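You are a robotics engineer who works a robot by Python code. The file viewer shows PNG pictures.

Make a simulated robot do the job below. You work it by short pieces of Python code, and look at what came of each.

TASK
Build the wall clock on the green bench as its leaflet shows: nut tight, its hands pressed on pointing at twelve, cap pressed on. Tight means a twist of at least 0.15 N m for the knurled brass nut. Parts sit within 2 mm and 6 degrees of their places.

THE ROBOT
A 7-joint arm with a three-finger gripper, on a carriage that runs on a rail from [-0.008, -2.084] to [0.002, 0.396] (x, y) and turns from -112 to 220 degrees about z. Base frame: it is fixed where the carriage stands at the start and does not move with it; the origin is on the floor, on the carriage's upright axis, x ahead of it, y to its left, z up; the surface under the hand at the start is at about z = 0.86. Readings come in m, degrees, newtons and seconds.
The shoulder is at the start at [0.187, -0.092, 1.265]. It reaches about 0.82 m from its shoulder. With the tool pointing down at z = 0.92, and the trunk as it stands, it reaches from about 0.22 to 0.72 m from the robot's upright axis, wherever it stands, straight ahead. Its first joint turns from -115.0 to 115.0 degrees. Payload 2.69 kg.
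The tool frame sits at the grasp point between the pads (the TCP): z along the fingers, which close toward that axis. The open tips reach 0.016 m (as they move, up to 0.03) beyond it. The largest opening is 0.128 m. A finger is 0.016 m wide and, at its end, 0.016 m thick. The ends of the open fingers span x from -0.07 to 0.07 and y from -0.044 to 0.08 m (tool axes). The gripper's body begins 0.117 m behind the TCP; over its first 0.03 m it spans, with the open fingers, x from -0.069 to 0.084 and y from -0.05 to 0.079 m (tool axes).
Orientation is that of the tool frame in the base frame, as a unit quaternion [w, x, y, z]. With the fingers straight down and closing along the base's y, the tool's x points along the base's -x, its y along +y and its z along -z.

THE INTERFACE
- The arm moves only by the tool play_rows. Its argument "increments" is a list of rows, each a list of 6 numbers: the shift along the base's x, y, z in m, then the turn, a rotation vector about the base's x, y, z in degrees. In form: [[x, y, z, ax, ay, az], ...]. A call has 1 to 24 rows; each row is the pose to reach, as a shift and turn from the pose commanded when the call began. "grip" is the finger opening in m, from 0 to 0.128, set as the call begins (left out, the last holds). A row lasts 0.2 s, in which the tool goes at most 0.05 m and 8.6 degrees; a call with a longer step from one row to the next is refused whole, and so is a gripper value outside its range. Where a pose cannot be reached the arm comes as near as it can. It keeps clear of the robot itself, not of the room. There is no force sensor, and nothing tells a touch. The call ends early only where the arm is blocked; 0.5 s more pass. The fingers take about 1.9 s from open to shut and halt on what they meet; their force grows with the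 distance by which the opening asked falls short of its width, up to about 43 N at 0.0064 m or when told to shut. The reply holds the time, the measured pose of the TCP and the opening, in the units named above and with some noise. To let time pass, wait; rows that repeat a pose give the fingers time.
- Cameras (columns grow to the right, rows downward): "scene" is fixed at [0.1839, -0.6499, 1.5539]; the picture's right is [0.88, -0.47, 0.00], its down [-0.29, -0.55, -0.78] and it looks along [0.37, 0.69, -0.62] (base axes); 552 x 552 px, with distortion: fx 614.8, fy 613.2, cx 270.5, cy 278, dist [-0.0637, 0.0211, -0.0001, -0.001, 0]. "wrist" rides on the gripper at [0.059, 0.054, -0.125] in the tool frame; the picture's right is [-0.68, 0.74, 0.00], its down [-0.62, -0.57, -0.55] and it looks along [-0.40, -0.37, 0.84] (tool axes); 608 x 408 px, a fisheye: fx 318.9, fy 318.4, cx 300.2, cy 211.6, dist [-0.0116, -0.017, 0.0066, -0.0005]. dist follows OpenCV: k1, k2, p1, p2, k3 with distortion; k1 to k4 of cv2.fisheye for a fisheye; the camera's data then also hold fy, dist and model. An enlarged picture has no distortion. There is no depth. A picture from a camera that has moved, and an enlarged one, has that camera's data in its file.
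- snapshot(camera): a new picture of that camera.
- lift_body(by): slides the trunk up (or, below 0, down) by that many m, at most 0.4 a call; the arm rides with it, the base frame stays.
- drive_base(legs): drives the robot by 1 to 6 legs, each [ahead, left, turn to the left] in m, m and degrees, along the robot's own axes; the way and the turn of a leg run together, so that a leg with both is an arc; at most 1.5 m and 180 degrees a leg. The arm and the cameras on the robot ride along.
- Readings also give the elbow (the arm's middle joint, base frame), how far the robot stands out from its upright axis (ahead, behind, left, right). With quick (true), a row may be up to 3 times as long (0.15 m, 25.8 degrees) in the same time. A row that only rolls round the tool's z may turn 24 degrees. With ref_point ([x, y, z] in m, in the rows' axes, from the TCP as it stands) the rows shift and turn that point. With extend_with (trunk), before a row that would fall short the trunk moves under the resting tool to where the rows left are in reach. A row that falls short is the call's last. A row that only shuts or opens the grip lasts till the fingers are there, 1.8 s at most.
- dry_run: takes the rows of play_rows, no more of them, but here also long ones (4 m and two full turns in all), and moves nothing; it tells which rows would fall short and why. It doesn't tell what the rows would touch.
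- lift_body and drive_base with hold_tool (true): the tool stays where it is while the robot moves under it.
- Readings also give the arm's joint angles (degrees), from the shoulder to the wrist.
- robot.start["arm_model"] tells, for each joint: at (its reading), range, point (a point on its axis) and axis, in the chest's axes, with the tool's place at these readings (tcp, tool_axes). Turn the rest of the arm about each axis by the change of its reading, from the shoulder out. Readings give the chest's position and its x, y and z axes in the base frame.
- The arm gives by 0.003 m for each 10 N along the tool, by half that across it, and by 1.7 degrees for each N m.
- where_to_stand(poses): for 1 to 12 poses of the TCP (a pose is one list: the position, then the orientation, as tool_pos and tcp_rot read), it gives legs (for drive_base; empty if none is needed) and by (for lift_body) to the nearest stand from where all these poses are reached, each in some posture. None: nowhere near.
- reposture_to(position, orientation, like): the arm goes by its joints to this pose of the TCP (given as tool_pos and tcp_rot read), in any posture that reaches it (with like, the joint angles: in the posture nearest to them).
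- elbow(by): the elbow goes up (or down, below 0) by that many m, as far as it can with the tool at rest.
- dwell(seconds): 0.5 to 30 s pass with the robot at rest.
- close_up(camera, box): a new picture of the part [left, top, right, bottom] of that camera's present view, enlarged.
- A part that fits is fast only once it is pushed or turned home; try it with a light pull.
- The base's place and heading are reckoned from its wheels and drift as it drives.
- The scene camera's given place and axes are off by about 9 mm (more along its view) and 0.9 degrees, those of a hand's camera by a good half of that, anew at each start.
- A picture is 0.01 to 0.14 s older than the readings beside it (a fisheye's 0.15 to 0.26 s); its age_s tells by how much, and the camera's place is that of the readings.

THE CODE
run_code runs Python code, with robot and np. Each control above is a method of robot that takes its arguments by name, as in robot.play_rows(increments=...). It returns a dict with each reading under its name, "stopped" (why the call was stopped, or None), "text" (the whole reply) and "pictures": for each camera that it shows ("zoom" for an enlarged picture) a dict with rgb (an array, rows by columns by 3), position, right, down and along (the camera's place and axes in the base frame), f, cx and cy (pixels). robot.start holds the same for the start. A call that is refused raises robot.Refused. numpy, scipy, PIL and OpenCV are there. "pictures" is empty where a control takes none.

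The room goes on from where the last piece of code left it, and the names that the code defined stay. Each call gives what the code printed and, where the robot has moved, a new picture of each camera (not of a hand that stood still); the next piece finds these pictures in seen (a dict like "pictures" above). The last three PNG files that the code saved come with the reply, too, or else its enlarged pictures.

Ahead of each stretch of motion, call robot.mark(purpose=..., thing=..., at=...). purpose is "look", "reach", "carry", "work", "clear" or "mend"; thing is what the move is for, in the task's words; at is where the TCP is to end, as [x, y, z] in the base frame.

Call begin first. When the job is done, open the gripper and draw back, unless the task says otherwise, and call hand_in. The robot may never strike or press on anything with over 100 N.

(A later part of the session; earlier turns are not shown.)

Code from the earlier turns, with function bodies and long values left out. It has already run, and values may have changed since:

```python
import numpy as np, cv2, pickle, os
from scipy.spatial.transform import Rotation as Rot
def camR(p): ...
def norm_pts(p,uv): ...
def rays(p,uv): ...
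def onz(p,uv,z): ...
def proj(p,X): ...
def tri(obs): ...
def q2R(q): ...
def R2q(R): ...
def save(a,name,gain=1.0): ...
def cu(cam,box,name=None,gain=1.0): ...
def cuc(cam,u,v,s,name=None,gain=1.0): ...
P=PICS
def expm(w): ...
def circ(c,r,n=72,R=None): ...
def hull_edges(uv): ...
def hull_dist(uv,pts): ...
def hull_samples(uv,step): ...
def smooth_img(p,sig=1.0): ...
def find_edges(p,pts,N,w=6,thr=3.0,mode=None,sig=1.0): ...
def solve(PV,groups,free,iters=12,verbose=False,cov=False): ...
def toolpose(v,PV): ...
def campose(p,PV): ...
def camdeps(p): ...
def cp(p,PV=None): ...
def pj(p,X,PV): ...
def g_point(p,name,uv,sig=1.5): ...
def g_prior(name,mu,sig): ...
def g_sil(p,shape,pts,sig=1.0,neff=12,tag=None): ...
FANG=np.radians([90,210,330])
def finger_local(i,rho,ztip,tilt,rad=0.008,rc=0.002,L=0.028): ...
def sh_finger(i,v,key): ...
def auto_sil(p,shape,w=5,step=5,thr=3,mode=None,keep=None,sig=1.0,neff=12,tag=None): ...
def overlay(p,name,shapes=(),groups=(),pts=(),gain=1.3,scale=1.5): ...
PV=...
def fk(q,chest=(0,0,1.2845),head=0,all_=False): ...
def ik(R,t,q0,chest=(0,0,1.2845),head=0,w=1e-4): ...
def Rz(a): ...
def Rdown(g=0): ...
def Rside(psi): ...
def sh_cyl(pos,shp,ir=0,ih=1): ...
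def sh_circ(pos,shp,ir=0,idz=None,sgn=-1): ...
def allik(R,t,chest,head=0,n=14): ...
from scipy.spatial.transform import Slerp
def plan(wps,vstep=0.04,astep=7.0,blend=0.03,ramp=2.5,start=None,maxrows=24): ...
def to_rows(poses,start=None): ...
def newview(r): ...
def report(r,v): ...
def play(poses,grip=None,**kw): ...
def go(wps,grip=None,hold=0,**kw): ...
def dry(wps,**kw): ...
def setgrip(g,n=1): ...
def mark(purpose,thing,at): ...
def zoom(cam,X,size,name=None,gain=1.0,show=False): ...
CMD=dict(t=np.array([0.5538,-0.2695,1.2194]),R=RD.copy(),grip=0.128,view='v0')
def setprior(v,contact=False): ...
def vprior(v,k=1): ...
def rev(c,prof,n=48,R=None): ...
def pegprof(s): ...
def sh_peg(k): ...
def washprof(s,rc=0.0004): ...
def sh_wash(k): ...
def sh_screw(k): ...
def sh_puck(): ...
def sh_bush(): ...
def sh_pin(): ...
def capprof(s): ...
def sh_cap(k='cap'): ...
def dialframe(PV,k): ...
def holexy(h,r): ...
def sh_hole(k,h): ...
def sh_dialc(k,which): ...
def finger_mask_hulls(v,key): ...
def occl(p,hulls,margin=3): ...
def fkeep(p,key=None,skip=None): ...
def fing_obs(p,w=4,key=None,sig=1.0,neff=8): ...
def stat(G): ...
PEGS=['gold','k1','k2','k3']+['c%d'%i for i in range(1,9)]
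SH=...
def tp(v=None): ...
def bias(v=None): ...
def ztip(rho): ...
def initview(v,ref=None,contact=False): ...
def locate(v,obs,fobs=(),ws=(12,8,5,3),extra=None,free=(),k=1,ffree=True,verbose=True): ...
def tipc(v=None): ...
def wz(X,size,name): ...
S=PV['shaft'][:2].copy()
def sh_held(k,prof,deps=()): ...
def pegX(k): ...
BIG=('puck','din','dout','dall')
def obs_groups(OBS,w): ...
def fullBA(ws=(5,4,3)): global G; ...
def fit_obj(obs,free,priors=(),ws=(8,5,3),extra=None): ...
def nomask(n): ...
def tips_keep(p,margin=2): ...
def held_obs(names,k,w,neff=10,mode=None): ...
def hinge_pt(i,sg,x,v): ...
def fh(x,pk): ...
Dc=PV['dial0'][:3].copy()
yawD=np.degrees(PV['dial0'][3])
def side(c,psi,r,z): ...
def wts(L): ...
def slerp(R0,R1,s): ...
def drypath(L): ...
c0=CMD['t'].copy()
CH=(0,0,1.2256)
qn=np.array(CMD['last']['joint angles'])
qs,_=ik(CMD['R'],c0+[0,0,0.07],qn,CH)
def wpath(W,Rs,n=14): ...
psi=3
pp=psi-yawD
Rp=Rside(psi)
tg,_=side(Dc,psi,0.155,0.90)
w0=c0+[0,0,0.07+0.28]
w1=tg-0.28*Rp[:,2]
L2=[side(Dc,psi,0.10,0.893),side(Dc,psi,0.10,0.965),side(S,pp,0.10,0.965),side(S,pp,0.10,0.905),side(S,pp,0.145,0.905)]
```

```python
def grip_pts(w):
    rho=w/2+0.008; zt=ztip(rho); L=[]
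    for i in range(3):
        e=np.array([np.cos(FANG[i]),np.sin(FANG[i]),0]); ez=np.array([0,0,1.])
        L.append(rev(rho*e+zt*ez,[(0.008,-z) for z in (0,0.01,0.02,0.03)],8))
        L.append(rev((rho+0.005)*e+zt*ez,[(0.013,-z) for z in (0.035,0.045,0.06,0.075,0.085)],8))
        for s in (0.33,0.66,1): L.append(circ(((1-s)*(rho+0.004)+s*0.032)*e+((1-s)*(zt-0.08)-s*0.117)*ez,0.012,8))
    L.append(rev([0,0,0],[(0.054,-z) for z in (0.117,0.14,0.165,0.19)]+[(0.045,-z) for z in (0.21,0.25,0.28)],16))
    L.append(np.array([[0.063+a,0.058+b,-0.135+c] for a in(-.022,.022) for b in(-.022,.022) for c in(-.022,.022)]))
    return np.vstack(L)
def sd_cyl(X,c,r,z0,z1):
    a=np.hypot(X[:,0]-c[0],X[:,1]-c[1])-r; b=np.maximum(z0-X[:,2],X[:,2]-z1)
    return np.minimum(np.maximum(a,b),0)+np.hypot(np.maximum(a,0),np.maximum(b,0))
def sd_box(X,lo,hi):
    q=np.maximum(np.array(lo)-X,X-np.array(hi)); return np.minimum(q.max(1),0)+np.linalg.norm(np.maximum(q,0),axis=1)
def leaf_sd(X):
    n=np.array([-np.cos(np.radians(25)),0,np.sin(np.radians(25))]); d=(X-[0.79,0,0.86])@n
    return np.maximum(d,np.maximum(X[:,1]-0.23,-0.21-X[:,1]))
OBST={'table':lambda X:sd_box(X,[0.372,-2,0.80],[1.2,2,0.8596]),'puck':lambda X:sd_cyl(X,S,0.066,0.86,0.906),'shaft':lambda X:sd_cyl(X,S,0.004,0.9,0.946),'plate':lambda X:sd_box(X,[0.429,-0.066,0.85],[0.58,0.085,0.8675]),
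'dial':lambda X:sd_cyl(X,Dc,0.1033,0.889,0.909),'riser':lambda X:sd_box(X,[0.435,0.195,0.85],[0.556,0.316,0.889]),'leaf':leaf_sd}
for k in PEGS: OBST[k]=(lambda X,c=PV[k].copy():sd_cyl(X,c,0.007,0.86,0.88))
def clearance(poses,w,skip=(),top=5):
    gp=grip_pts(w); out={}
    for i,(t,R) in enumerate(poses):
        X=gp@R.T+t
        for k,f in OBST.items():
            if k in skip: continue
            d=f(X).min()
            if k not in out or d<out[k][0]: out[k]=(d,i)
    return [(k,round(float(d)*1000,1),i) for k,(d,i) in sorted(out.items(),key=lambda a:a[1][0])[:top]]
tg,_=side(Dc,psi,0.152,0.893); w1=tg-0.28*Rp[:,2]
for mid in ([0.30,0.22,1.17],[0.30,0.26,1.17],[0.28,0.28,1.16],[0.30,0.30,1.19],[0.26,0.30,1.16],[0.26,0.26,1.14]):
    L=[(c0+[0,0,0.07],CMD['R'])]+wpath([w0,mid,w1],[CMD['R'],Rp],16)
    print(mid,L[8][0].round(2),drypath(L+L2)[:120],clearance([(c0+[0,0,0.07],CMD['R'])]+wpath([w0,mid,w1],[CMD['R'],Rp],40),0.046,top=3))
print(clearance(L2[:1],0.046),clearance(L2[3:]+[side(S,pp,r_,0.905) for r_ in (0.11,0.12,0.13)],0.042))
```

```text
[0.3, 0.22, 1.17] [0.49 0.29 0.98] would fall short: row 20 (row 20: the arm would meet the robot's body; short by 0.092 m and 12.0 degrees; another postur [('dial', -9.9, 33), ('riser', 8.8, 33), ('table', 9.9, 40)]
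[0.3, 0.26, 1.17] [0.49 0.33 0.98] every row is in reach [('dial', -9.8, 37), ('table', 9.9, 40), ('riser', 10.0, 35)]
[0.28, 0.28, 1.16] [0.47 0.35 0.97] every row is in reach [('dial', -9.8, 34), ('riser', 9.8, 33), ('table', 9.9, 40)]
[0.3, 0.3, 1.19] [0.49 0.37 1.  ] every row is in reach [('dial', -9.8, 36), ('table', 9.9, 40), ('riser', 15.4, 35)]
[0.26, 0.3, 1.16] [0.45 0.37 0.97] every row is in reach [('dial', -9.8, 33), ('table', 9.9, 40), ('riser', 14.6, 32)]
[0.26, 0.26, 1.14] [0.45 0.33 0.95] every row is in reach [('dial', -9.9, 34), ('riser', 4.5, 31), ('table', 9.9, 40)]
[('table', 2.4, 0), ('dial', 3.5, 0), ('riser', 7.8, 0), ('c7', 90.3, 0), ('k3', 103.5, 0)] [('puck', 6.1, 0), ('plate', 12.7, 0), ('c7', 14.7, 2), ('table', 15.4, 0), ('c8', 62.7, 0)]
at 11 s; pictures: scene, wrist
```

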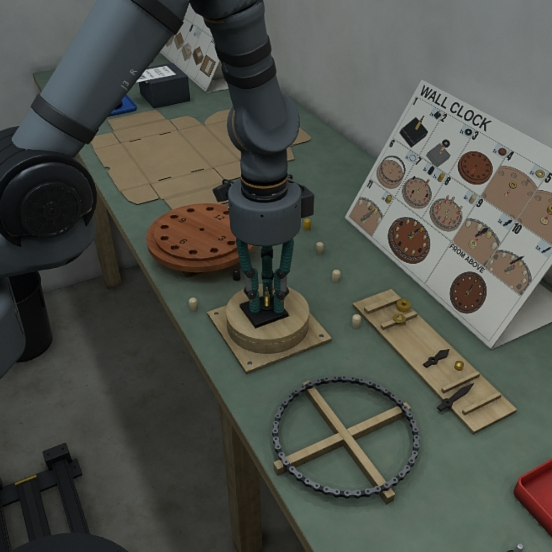

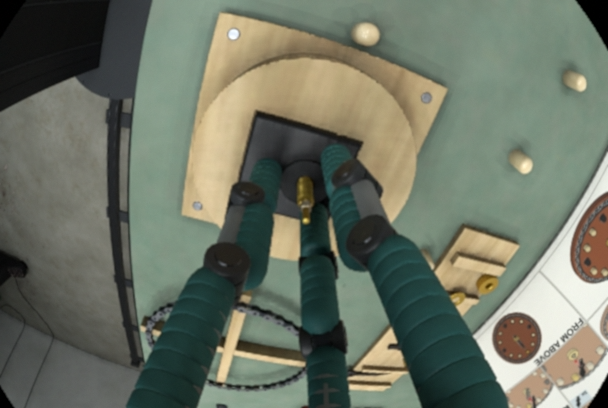

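```python
def plan_dense(L,vstep=0.042,astep=7.0,ramp=2.5,slow=None):
    Ps=np.array([CMD['t']]+[l[0] for l in L]); RR=Rot.from_matrix(np.array([CMD['R']]+[l[1] for l in L]))
    from scipy.ndimage import gaussian_filter1d
    da=np.degrees((RR[1:]*RR[:-1].inv()).magnitude()); dl=np.linalg.norm(np.diff(Ps,axis=0),axis=1)
    vs=np.full(len(dl),vstep) if slow is None else np.array([slow(l) for l in L])
    Sx=np.r_[0,np.cumsum(np.maximum(np.maximum(dl/vs,da/astep),1e-9))]; T=Sx[-1]
    g=np.linspace(0,T,400); X=np.stack([np.interp(g,Sx,Ps[:,k]) for k in range(3)],1)
    sg=0.45/T*400; pad=int(4*sg)+1
    Xp=np.vstack([2*X[0]-X[pad:0:-1],X,2*X[-1]-X[-2:-pad-2:-1]]); X=gaussian_filter1d(Xp,sg,axis=0)[pad:-pad]
    N=int(np.ceil(T+ramp)); tt=np.linspace(0,N,N*50+1); vv=np.minimum(1,np.minimum(tt,N-tt)/ramp); c=np.r_[0,np.cumsum((vv[1:]+vv[:-1])/2)]; c=np.minimum(c/c[-1]*T,T)[50::50]
    sl=Slerp(Sx,RR); out=[(np.array([np.interp(s,g,X[:,k]) for k in range(3)]),sl(s).as_matrix()) for s in c]
    out[-1]=(Ps[-1],RR[-1].as_matrix()); return out
tg,_=side(Dc,psi,0.153,0.8945); th,_=side(Dc,psi,0.156,0.955); w1=th-0.28*Rp[:,2]
L=[(c0+[0,0,0.06],CMD['R'])]+wpath([c0+[0,0,0.34],[0.28,0.27,1.19],w1],[CMD['R'],Rp],30)+[(tg,Rp)]
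ps=plan_dense(L,vstep=0.046,astep=8); print(len(ps),clearance(ps,0.042))
idx=np.linspace(0,len(ps)-1,19).round().astype(int)
print(drypath([ps[i] for i in idx]+L2))
```

```text
20 [('puck', 9.5, 0), ('table', 12.4, 19), ('shaft', 15.8, 1), ('dial', 20.8, 19), ('plate', 48.0, 0)]
every row is in reach
at 11 s; pictures: scene, wrist
```

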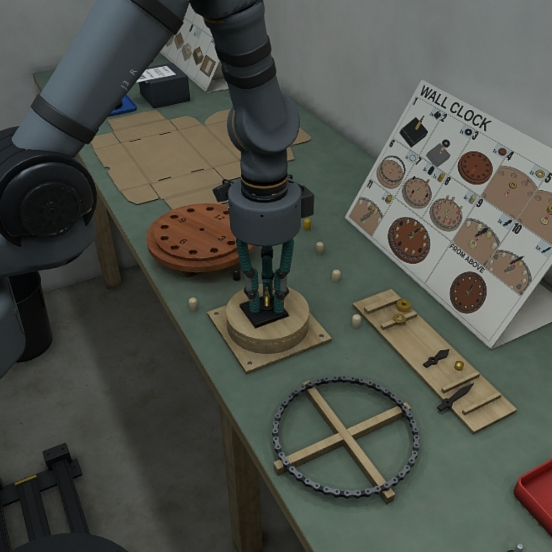

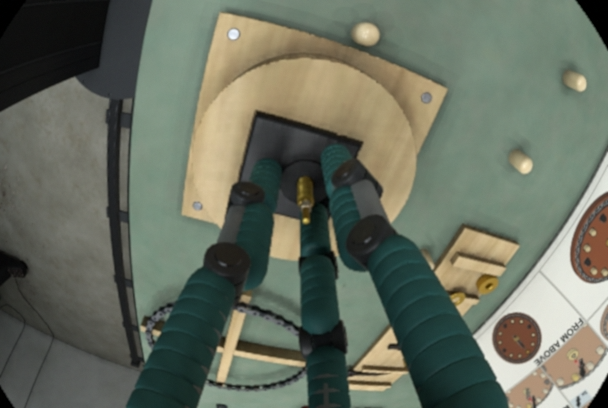

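```python
mark('clear','rubber washer',c0+[0,0,0.06])
r=setgrip(0.042)
mark('reach','dial',side(Dc,psi,0.10,0.8935)[0])
r=play(ps+[ps[-1]]); print(r['text'])
v=CMD['view']; initview(v)
```

```text
v7 t=11.9 stop: None cmd [0.5044 0.0094 0.9367] read-cmd [ 0.1 -0.8  0.6] cam-cmd [0.4 0.9 0.8] rot [-0.1  -0.44  0.01] w 0.0415 q [9.9, -16.9, 36.7, 129.1, -4.0, 16.1, 33.1] chest [-0.0002, 0.0001, 1.2256]
v8 t=16.4 stop: None cmd [0.3425 0.2471 0.8945] read-cmd [-0.1 -0.  -0.5] cam-cmd [ 0.3  1.3 -2.1] rot [-0.09 -0.3  -0.18] w 0.0415 q [-41.9, -90.1, 106.3, 106.2, 148.5, -83.6, 140.3] chest [-0.0001, -0.0004, 1.2219]
time_s: 16.4
tool_pos: [0.3424, 0.2471, 0.894]
tcp_rot: [0.489, 0.486, 0.512, 0.513]
width: 0.0415
joint angles: [-41.9, -90.1, 106.3, 106.2, 148.5, -83.6, 140.3]
elbow: [-0.0037, 0.3012, 1.1086]
joints allow a turn about the tool's z of: [30.0, -350.0]
trunk travel left (down, up): [-0.842, 0.148]
robot x, y, heading: [-0.0025, 0.0018, -0.0]
stands out: [0.374, 0.219, 0.606, 2.295]
chest position: [-0.0001, -0.0004, 1.2219]
chest axes: [[1.0, 0.0, 0.0002], [0.0, 1.0, -0.0002], [-0.0002, 0.0002, 1.0]]
at 16 s; pictures: scene, wrist
```

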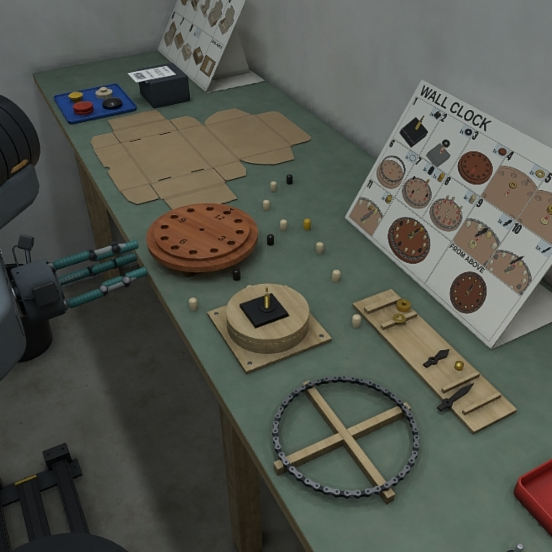

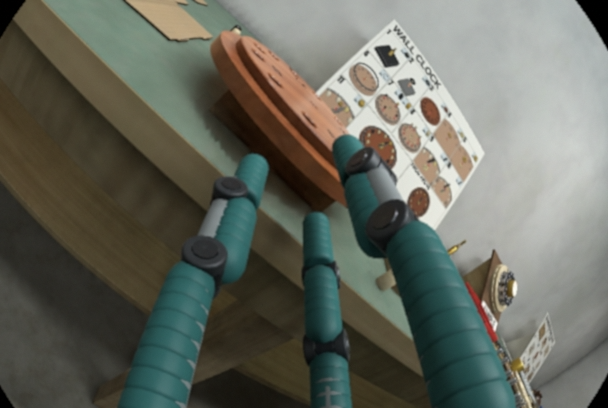

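```python
zoom('scene',[0.385,0.25,0.895],0.16,'v8_sf',1.6)
wz([0.43,0.255,0.895],0.16,'wf'); wz([0.46,0.255,0.90],0.24,'dial')
zoom('scene',[S[0],S[1],0.92],0.08,'v8_sh',1.7,True)
G=locate('v8',{'v8_dial':['din','dall']},['v8_sf'],ws=(12,8,5))
G=locate('v8',{'v8_dial':['din','dall'],'v8_wf':['din','dall']},['v8_sf','v8_wf'],ws=(6,4,3))
overlay(P['v8_wf'],'o1',[SH['din'],SH['dall'],SH['dout']],G); overlay(P['v8_sf'],'o2',[SH['dall']]+[sh_finger(i,'v8','f_v8') for i in range(3)],G,gain=1.6)
```

```text
v8 bias [-0.29 -0.92 -0.56] [-0.04 -0.22 -0.06] sd [0.47 0.24 0.16] f [0.0289 0.0287 0.0249] tip [0.3709 0.2477 0.8941]
  mad {('v8_dial', 'din'): (62, 0.22), ('v8_dial', 'dall'): (81, 0.24), ('v8', 0): (45, 0.14), ('v8', 1): (45, 0.45), ('v8', 2): (45, 0.16)}
v8 bias [-1.42 -1.33 -0.26] [-0.03 -0.19 -0.02] sd [0.21 0.17 0.1 ] f [0.0289 0.0299 0.0227] tip [0.371  0.2474 0.8943]
  mad {('v8_dial', 'din'): (64, 0.27), ('v8_dial', 'dall'): (81, 0.39), ('v8_wf', 'din'): (93, 0.36), ('v8_wf', 'dall'): (120, 0.45), ('v8', 0): (15, 0.19), ('v8', 1): (31, 0.2), ('v8', 2): (23, 0.7)}
at 16 s; pictures: v8_sh.png, o1.png, o2.png
```

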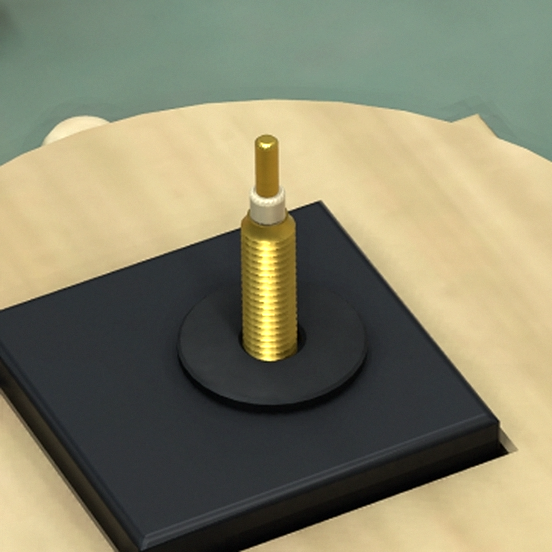

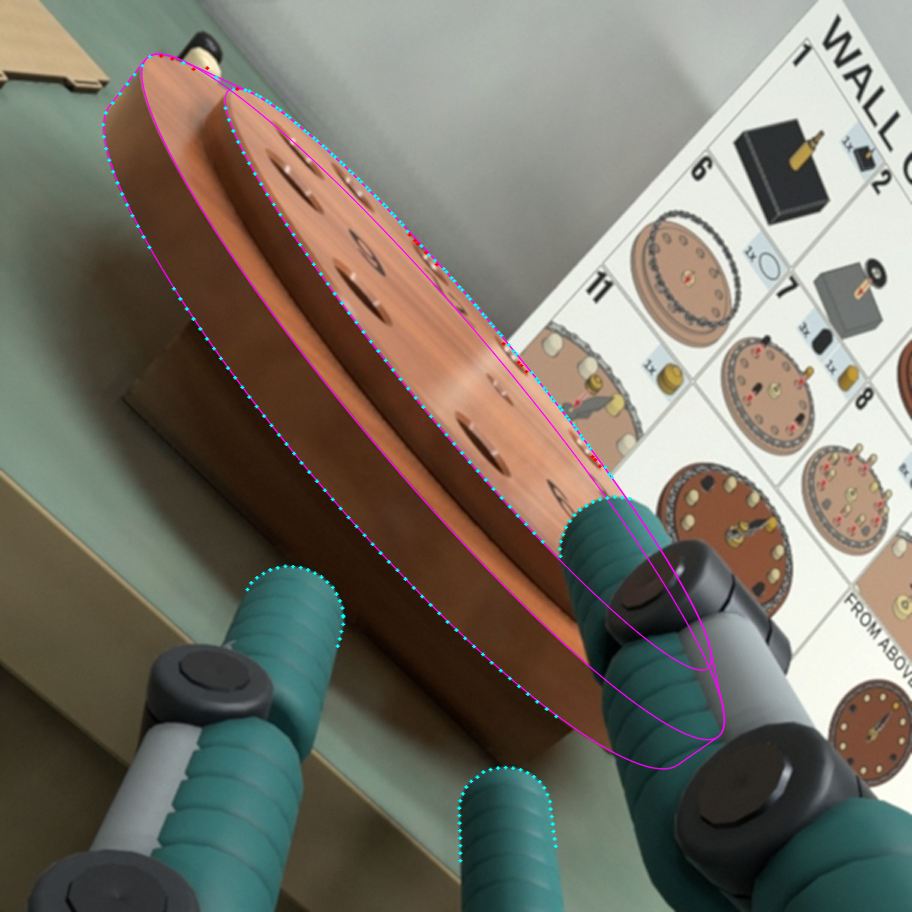

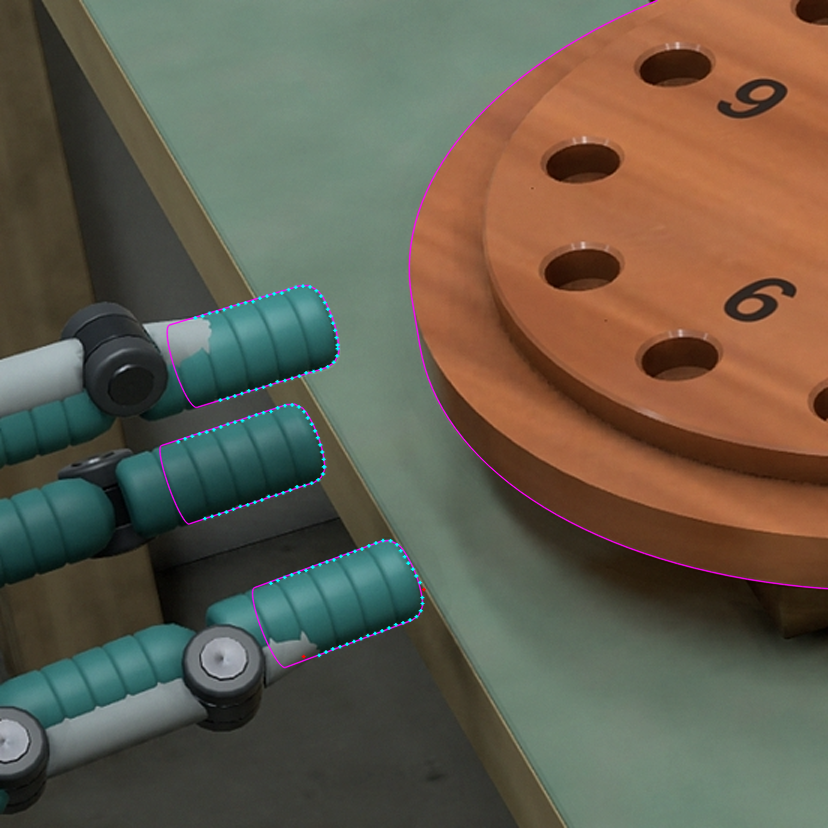

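```python
u=Rp[:,2]; tgt=np.array([Dc[0],Dc[1],0.8935])-0.0698*u
d=tgt-tipc(); print(d)
r=go([(CMD['t']+d,None)],vstep=0.016,ramp=1.5,hold=1)
v=CMD['view']; initview(v,'v8')
zoom('scene',[0.41,0.25,0.895],0.16,v+'_sf',1.6,True)
wz([0.43,0.255,0.895],0.14,'wf'); save(P[v+'_wf'],'o1',1.3)
G=locate(v,{v+'_wf':['din','dall']},[v+'_sf',v+'_wf'],ws=(8,5,3))
```

```text
[ 0.0546  0.0041 -0.0008]
v9 t=17.7 stop: None cmd [0.3971 0.2513 0.8937] read-cmd [0.3 0.5 0. ] cam-cmd [ 0.6  1.7 -2.5] rot [-0.08 -0.25 -0.4 ] w 0.0415 q [-32.4, -83.6, 106.1, 106.4, 137.7, -93.1, 148.1] chest [0.0004, -0.0007, 1.2219]
v9 bias [-1.17  1.91 -1.32] [-0.17  0.13 -0.17] sd [0.3  0.18 0.11] f [0.0291 0.0304 0.0255] tip [0.4263 0.2547 0.8923]
  mad {('v9_wf', 'din'): (90, 0.56), ('v9_wf', 'dall'): (89, 0.61), ('v9', 0): (13, 0.49), ('v9', 1): (9, 0.5), ('v9', 2): (7, 0.37)}
at 18 s; pictures: scene, wrist, v9_sf.png, o1.png
```

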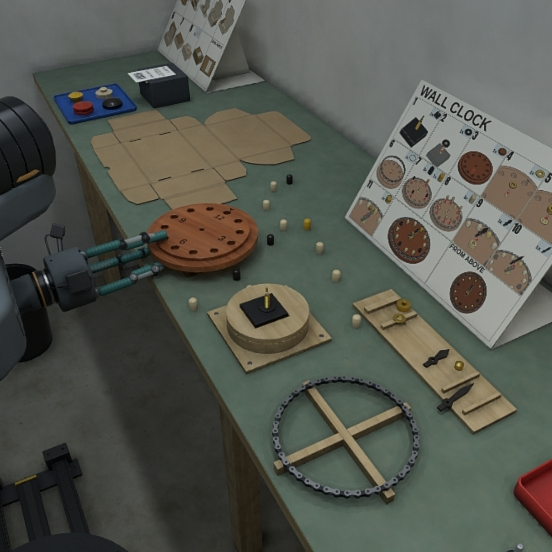

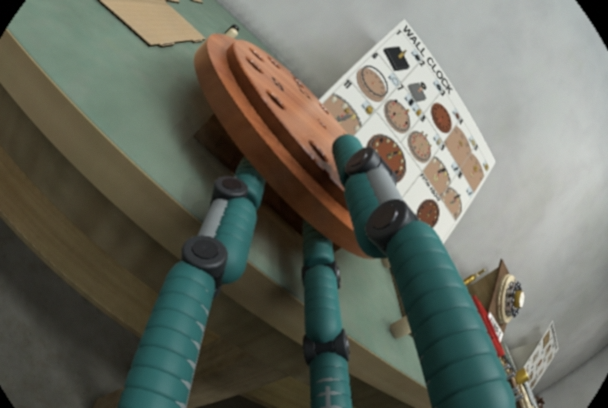

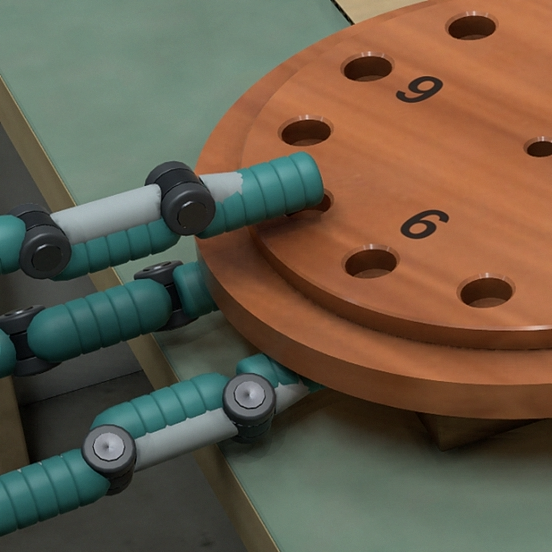

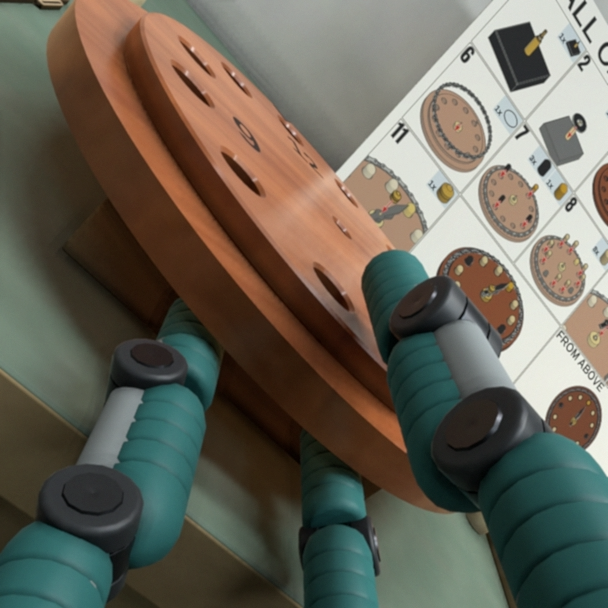

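```python
r=setgrip(0.02)
print(r['width'])
mark('carry','dial',side(S,pp,0.10,0.905)[0])
r=go([(CMD['t']+[0,0,0.025],None)],vstep=0.01,ramp=1.5,hold=1)
v=CMD['view']; initview(v,'v8')
zoom('scene',[0.48,0.255,0.92],0.28,v+'_sd',1.6,True)
zoom('scene',[0.41,0.25,0.92],0.16,v+'_sf',1.6,True)
wz([0.43,0.255,0.92],0.16,'wf'); save(P[v+'_wf'],'o1',1.3)
```

```text
v10 t=18.7 stop: None cmd [0.3971 0.2513 0.8937] read-cmd [-0.   0.5  0.1] cam-cmd [ 0.4  1.7 -2.3] rot [-0.19 -0.13 -0.33] w 0.0315 q [-32.4, -83.7, 106.0, 106.7, 137.6, -92.8, 148.0] chest [0.0002, -0.0008, 1.2219]
0.0315
v11 t=20.2 stop: None cmd [0.3971 0.2513 0.9187] read-cmd [ 1.2 -0.2  0.5] cam-cmd [-1.2  1.6 -1.4] rot [-0.07  0.43 -0.39] w 0.0315 q [-31.2, -84.9, 100.9, 113.2, 136.6, -91.7, 149.2] chest [0.0004, -0.0006, 1.2219]
at 20 s; pictures: scene, wrist, v11_sd.png, v11_sf.png, o1.png
```

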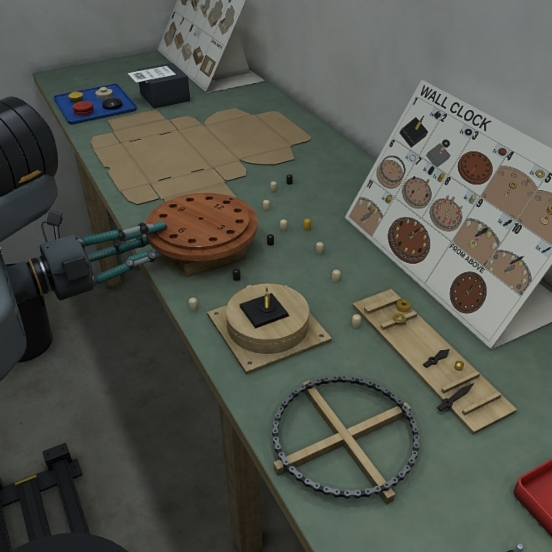

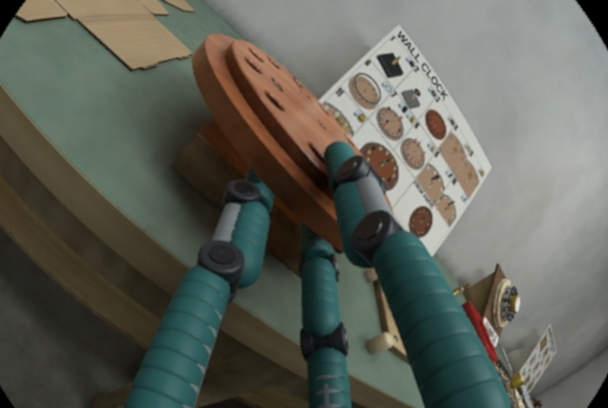

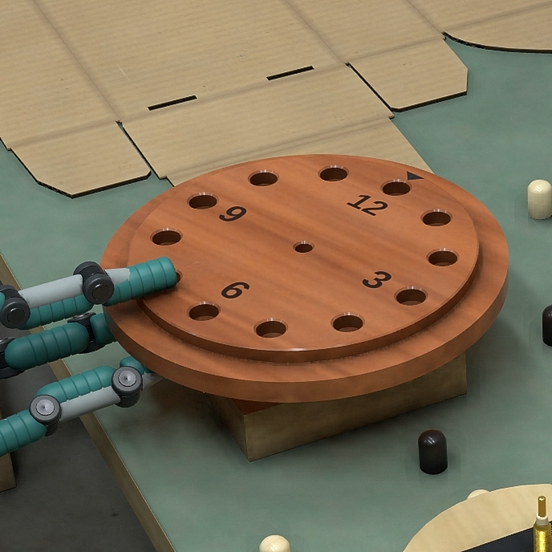

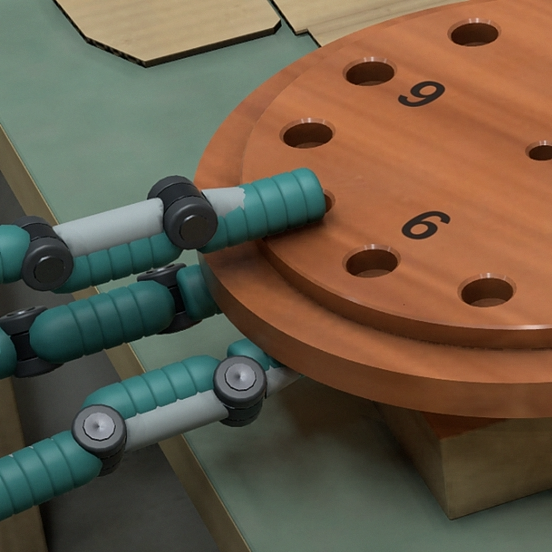

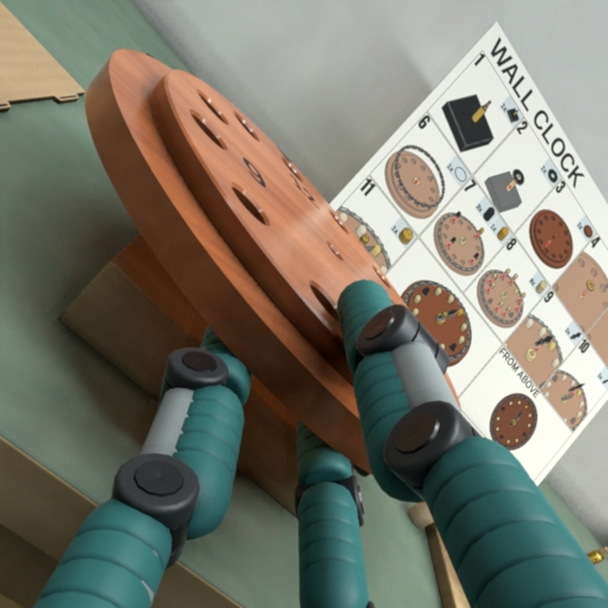

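```python
def add_dial(k,init):
    PV[k]=np.array(init,float)
    for h in range(13): SH[k+'h%d'%h]=sh_hole(k,h)
    for w in ('in','out','all'): SH[k+w]=sh_dialc(k,w)
    global BIG; BIG=BIG+tuple(k+w for w in ('in','out','all'))
def dnames(k,holes=range(13)): return [k+'h%d'%h for h in holes]+[k+'in',k+'out',k+'all']
add_dial('d11',PV['dial0']+[0,0,0.024,0,0,0.01])
G=fit_obj({'v11_sd':dnames('d11')},['d11'],ws=(8,5,3))
wz(pegX('c7'),0.06,'c7')
G=locate('v11',{'v11_sd':dnames('d11'),'v11_wf':['d11in','d11all'],'v11_c7':['c7']},['v11_sf','v11_wf'],ws=(10,6,4,3),free=['d11'],k=2)
print(PV['d11'],np.degrees(PV['d11'][3:]))
overlay(P['v11_wf'],'o1',[SH['d11in'],SH['d11all']],G); overlay(P['v11_sd'],'o2',[SH[k] for k in dnames('d11')],G)
```

```text
{('v11_sd', 'd11h0'): (11, 0.19), ('v11_sd', 'd11h1'): (18, 0.27), ('v11_sd', 'd11h2'): (18, 0.19), ('v11_sd', 'd11h3'): (19, 0.19), ('v11_sd', 'd11h4'): (19, 0.22), ('v11_sd', 'd11h5'): (19, 0.17), ('v11_sd', 'd11h6'): (19, 0.21), ('v11_sd', 'd11h7'): (17, 1.19), ('v11_sd', 'd11h8'): (18, 0.4), ('v11_sd', 'd11h9'): (18, 0.23), ('v11_sd', 'd11h10'): (17, 0.34), ('v11_sd', 'd11h11'): (17, 0.21), ('v11_sd', 'd11h12'): (17, 0.34), ('v11_sd', 'd11in'): (83, 0.15), ('v11_sd', 'd11out'): (124, 0.08), ('v11_sd', 'd11all'): (128, 0.12)}
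d11 [0.4957 0.2559 0.9321 0.4315 0.0014 0.0083] [0.28 0.76 0.53 1.2  0.98 0.98]
v11 bias [-0.68  1.38 -0.46] [-0.08  0.79 -0.11] sd [0.36 0.64 0.45] f [0.0235 0.0297 0.0234] tip [0.4262 0.2541 0.9178]
  mad {('v11_sd', 'd11h0'): (11, 0.21), ('v11_sd', 'd11h1'): (18, 0.31), ('v11_sd', 'd11h2'): (18, 0.21), ('v11_sd', 'd11h3'): (19, 0.22), ('v11_sd', 'd11h4'): (19, 0.24), ('v11_sd', 'd11h5'): (19, 0.17), ('v11_sd', 'd11h6'): (19, 0.24), ('v11_sd', 'd11h7'): (17, 1.2), ('v11_sd', 'd11h8'): (18, 0.38), ('v11_sd', 'd11h9'): (18, 0.24), ('v11_sd', 'd11h10'): (17, 0.36), ('v11_sd', 'd11h11'): (17, 0.23), ('v11_sd', 'd11h12'): (17, 0.41), ('v11_sd', 'd11in'): (83, 0.15), ('v11_sd', 'd11out'): (124, 0.09), ('v11_sd', 'd11all'): (128, 0.11), ('v11_wf', 'd11in'): (73, 0.22), ('v11_wf', 'd11all'): (83, 0.29), ('v11', 0): (11, 0.09), ('v11', 1): (6, 0.52), ('v11', 2): (3, 2.13)}
[0.4956 0.2555 0.9324 0.4312 0.001  0.008 ] [24.7065  0.0592  0.4567]
at 20 s; pictures: o1.png, o2.png
```

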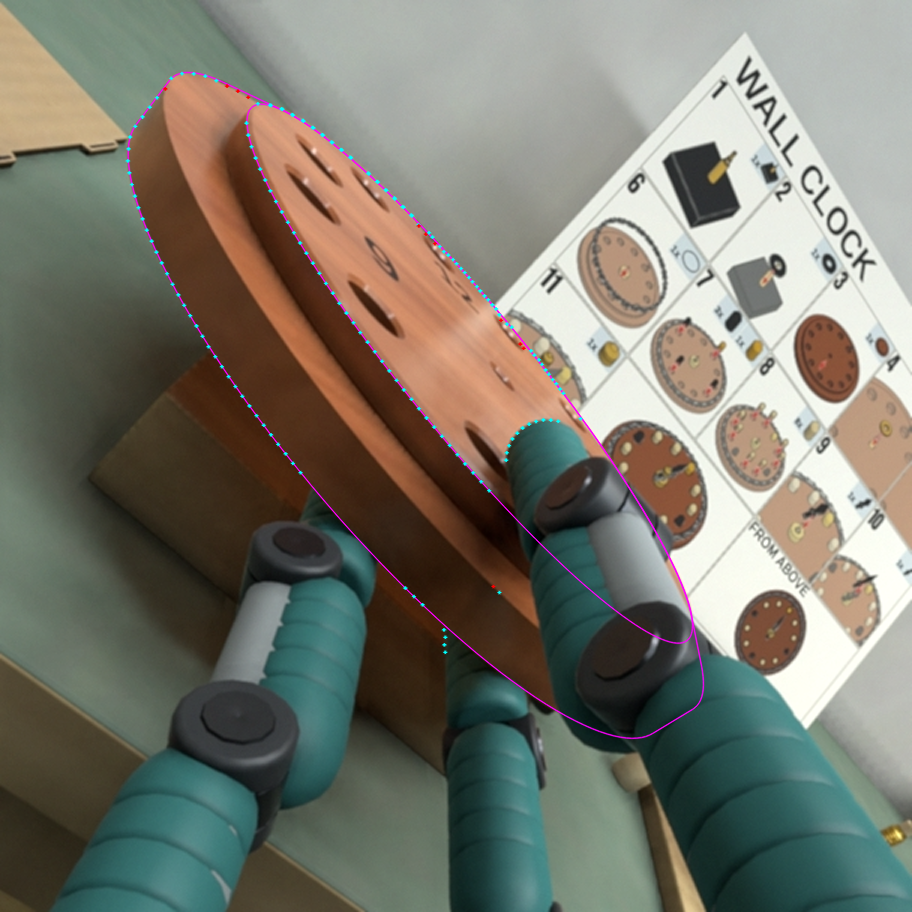

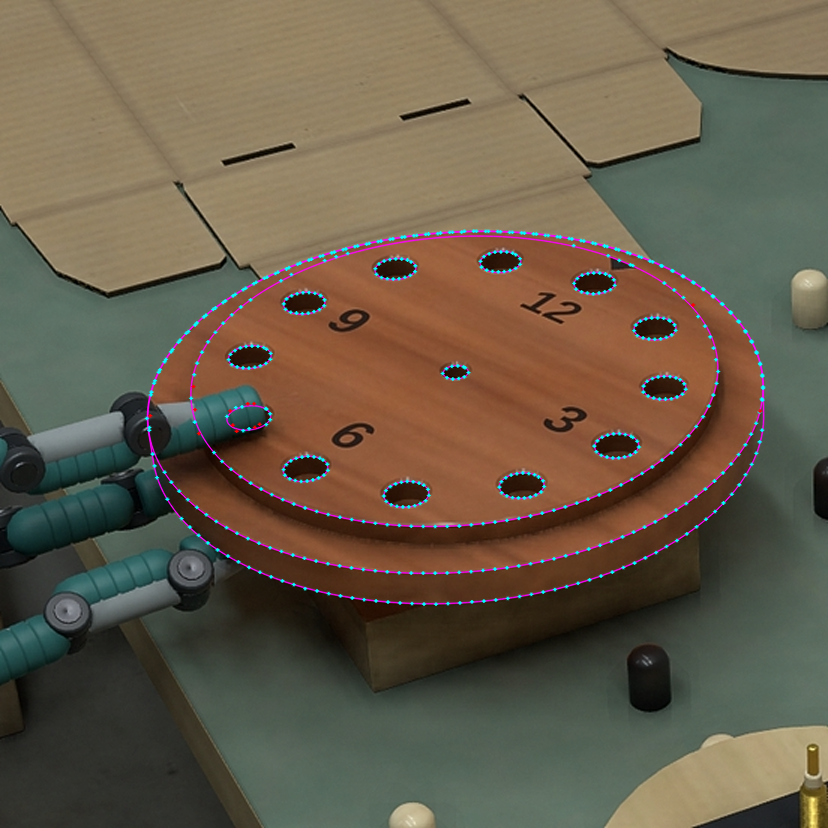

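```python
def cmd_for(Rcur,tcur,Rdes,tdes,cmd=None):
    ct,cR=cmd or (CMD['t'],CMD['R']); D=Rdes@Rcur.T
    return np.array(tdes)+D@(ct-tcur), D@cR
Rd,td=dialframe(PV,'d11'); Rgoal=Rz(-0.15)
hv=cmd_for(Rd,td,Rgoal,[S[0],S[1],0.9695]); low=cmd_for(Rd,td,Rgoal,[S[0],S[1],0.92])
wp=[(CMD['t']+[0,0,0.052],None,0.03),(hv[0]+[0,0,0.013],hv[1],0.035),(hv[0],hv[1],0.01)]
ps=plan(wp,blend=[0.045,0.01],astep=5)
print(len(ps),drypath(ps+[low,(low[0]-0.045*low[1][:,2],low[1])]))
for t,R in ps:
    D=R@CMD['R'].T; c=t+D@(td-CMD['t']); print(c.round(3),round(np.linalg.norm(c[:2]-S),3),end='; ')
```

```text
11 every row is in reach
[0.496 0.255 0.938] 0.246; [0.496 0.254 0.956] 0.245; [0.497 0.237 0.978] 0.228; [0.499 0.198 0.984] 0.189; [0.502 0.157 0.984] 0.148; [0.503 0.117 0.983] 0.107; [0.504 0.076 0.983] 0.067; [0.505 0.035 0.983] 0.026; [0.505 0.01  0.977] 0.001; [0.505 0.009 0.971] 0.0; [0.505 0.009 0.97 ] 0.0;
at 20 s; pictures: scene, wrist
```

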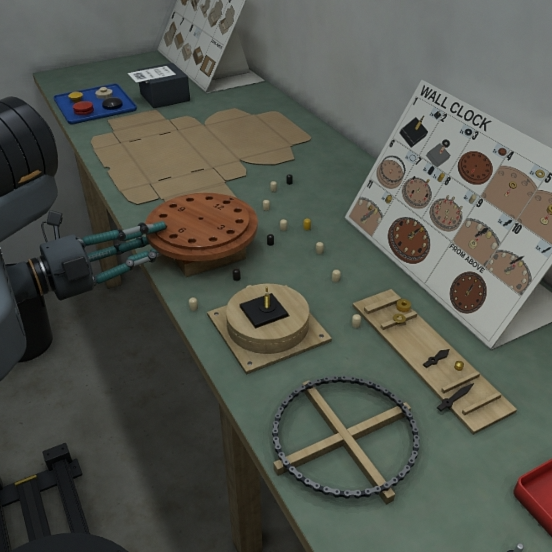

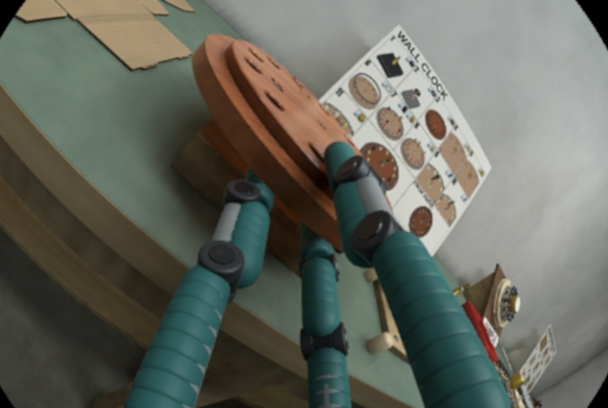

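```python
r=play(ps+[ps[-1]]*2)
v=CMD['view']; initview(v,'v11')
zoom('scene',[S[0],S[1],0.955],0.26,v+'_sd',1.6,True)
zoom('scene',[0.41,0.05,0.955],0.16,v+'_sf')
wz([0.45,0.035,0.945],0.19,'wf'); save(P[v+'_wf'],'o1',1.3)
wz([S[0],S[1],0.92],0.10,'sh'); save(P[v+'_sh'],'o2',1.5)
```

```text
v12 t=23.3 stop: None cmd [0.4143 0.0469 0.955 ] read-cmd [-2.   1.9  0.1] cam-cmd [-0.9  3.4 -2. ] rot [ 0.21 -0.31 -0.41] w 0.0315 q [-31.5, -88.3, 107.2, 132.1, 138.3, -55.9, 151.0] chest [-0.0008, 0.0002, 1.2189]
at 23 s; pictures: scene, wrist, v12_sd.png, o1.png, o2.png
```

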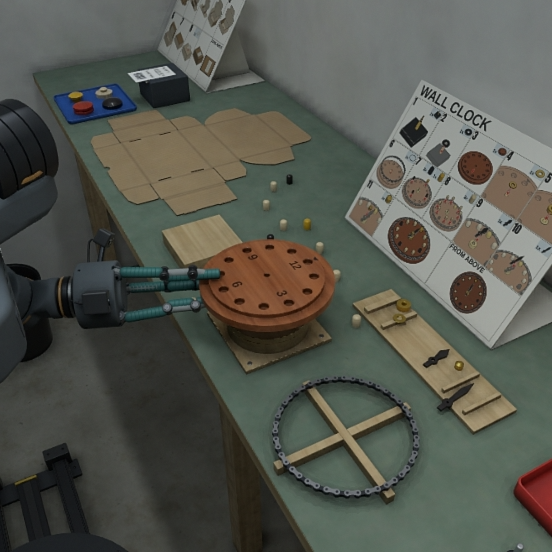

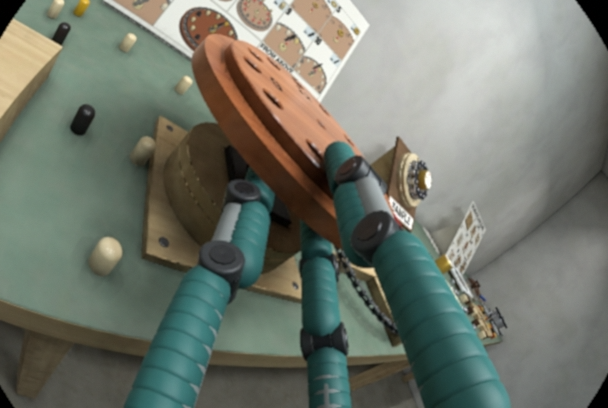

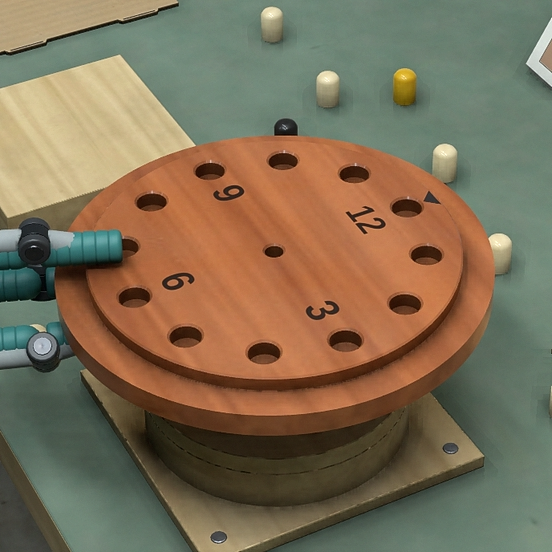

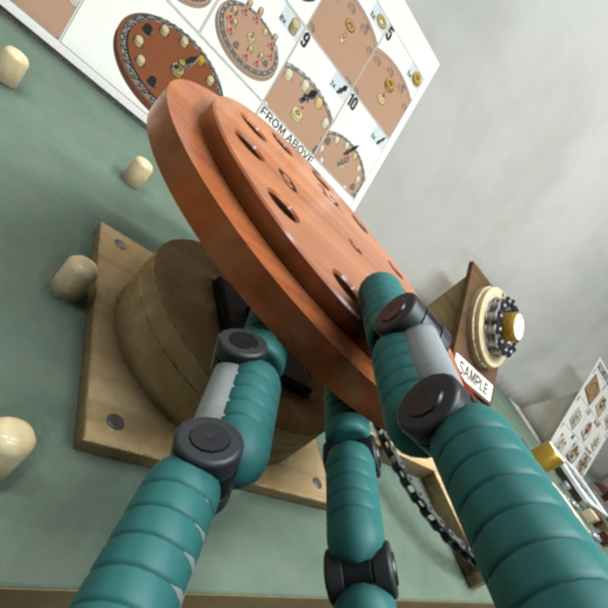

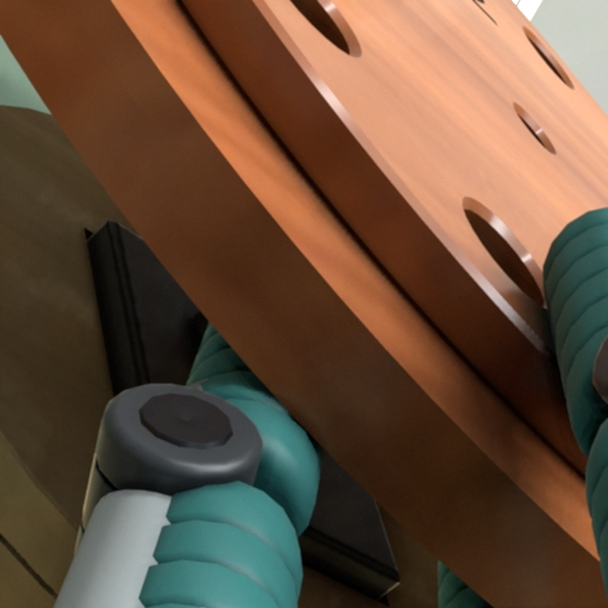

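```python
for k in 'ACD': wz(np.r_[PV['screw'+k][:2],0.8675],0.06,'s'+k)
for k in ('c7','k3','c5','c4','k2','gold'): wz(pegX(k),0.06,k)
wz([0.47,0.04,0.96],0.13,'d')
add_dial('d12',[S[0],S[1],0.9695,0,0,0])
hs=[h for h in range(13) if h!=7]
G=fit_obj({'v12_sd':dnames('d12',hs)},['d12'],ws=(8,5,3))
O12={'v12_sA':['screwA'],'v12_sC':['screwC'],'v12_sD':['screwD'],'v12_c7':['c7'],'v12_k3':['k3'],'v12_c5':['c5'],'v12_c4':['c4'],'v12_k2':['k2'],'v12_gold':['gold']}
G=locate('v12',{'v12_wf':['screwA','screwC','c5','c4','c7']},[],ws=(12,8,5),k=2,ffree=False)
G=locate('v12',O12,[],ws=(12,8,5,3),k=2,ffree=False)
G=locate('v12',dict(O12,v12_sd=dnames('d12',hs),v12_d=['d12in','d12all','d12h8','d12h9']),[],ws=(6,4,3),free=['d12'],k=2,ffree=False)
print(PV['d12'],np.degrees(PV['d12'][3:]),(PV['d12'][:2]-S)*1000)
ims=[overlay(P[n],None,[SH[k] for k in O12[n]],G,scale=0.6) for n in O12]
save(np.vstack([np.hstack(ims[i*3:i*3+3]) for i in range(3)]),'o1')
overlay(P['v12_d'],'o2',[SH[k] for k in dnames('d12')],G)
```

```text
{('v12_sd', 'd12h0'): (12, 0.15), ('v12_sd', 'd12h1'): (20, 0.12), ('v12_sd', 'd12h2'): (21, 0.12), ('v12_sd', 'd12h3'): (22, 0.09), ('v12_sd', 'd12h4'): (22, 0.13), ('v12_sd', 'd12h5'): (22, 0.09), ('v12_sd', 'd12h6'): (21, 0.1), ('v12_sd', 'd12h8'): (19, 0.18), ('v12_sd', 'd12h9'): (19, 0.16), ('v12_sd', 'd12h10'): (19, 0.16), ('v12_sd', 'd12h11'): (19, 0.14), ('v12_sd', 'd12h12'): (20, 0.14), ('v12_sd', 'd12in'): (90, 0.15), ('v12_sd', 'd12out'): (143, 0.15), ('v12_sd', 'd12all'): (143, 0.1)}
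d12 [ 0.5042  0.0089  0.9706 -0.0157  0.0002 -0.0079] [0.25 0.48 0.44 1.04 1.03 1.07]
v12 bias [-0.65  1.03 -1.03] [ 0.25  0.12 -0.28] sd [0.38 0.3  0.58] f [0.0238 0.0299 0.02  ] tip [0.4413 0.0366 0.9541]
  mad {('v12_wf', 'screwA'): (14, 0.37), ('v12_wf', 'screwC'): (9, 0.22), ('v12_wf', 'c5'): (24, 0.34), ('v12_wf', 'c4'): (18, 0.16), ('v12_wf', 'c7'): (24, 0.21)}
v12 bias [-0.24  0.56 -1.68] [ 0.37 -0.   -0.19] sd [0.08 0.07 0.11] f [0.0238 0.0299 0.02  ] tip [0.4417 0.0362 0.9535]
  mad {('v12_sA', 'screwA'): (47, 0.42), ('v12_sC', 'screwC'): (43, 1.04), ('v12_c7', 'c7'): (123, 1.37), ('v12_k3', 'k3'): (94, 1.81), ('v12_c5', 'c5'): (118, 0.84), ('v12_c4', 'c4'): (127, 0.72), ('v12_k2', 'k2'): (82, 1.38), ('v12_gold', 'gold'): (132, 1.06)}
v12 bias [-0.4   0.79 -1.43] [ 0.3   0.02 -0.21] sd [0.07 0.06 0.09] f [0.0238 0.0299 0.02  ] tip [0.4415 0.0364 0.9537]
  mad {('v12_sA', 'screwA'): (47, 0.39), ('v12_sC', 'screwC'): (43, 0.88), ('v12_c7', 'c7'): (123, 0.74), ('v12_k3', 'k3'): (74, 2.3), ('v12_c5', 'c5'): (118, 0.93), ('v12_c4', 'c4'): (127, 0.6), ('v12_k2', 'k2'): (82, 1.81), ('v12_gold', 'gold'): (131, 0.81), ('v12_sd', 'd12h0'): (12, 0.16), ('v12_sd', 'd12h1'): (20, 0.22), ('v12_sd', 'd12h2'): (21, 0.29), ('v12_sd', 'd12h3'): (22, 0.25), ('v12_sd', 'd12h4'): (22, 0.21), ('v12_sd', 'd12h5'): (22, 0.16), ('v12_sd', 'd12h6'): (21, 0.12), ('v12_sd', 'd12h8'): (19, 0.28), ('v12_sd', 'd12h9'): (19, 0.19), ('v12_sd', 'd12h10'): (19, 0.16), ('v12_sd', 'd12h11'): (19, 0.14), ('v12_sd', 'd12h12'): (20, 0.16), ('v12_sd', 'd12in'): (90, 0.36), ('v12_sd', 'd12out'): (143, 0.25), ('v12_sd', 'd12all'): (143, 0.21), ('v12_d', 'd12in'): (103, 1.49), ('v12_d', 'd12all'): (101, 0.82), ('v12_d', 'd12h8'): (27, 2.42), ('v12_d', 'd12h9'): (23, 1.38)}
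[ 0.5046  0.0097  0.9699 -0.0155  0.002  -0.0079] [-0.8885  0.117  -0.4526] [-0.6495  0.271 ]
at 23 s; pictures: o1.png, o2.png
```

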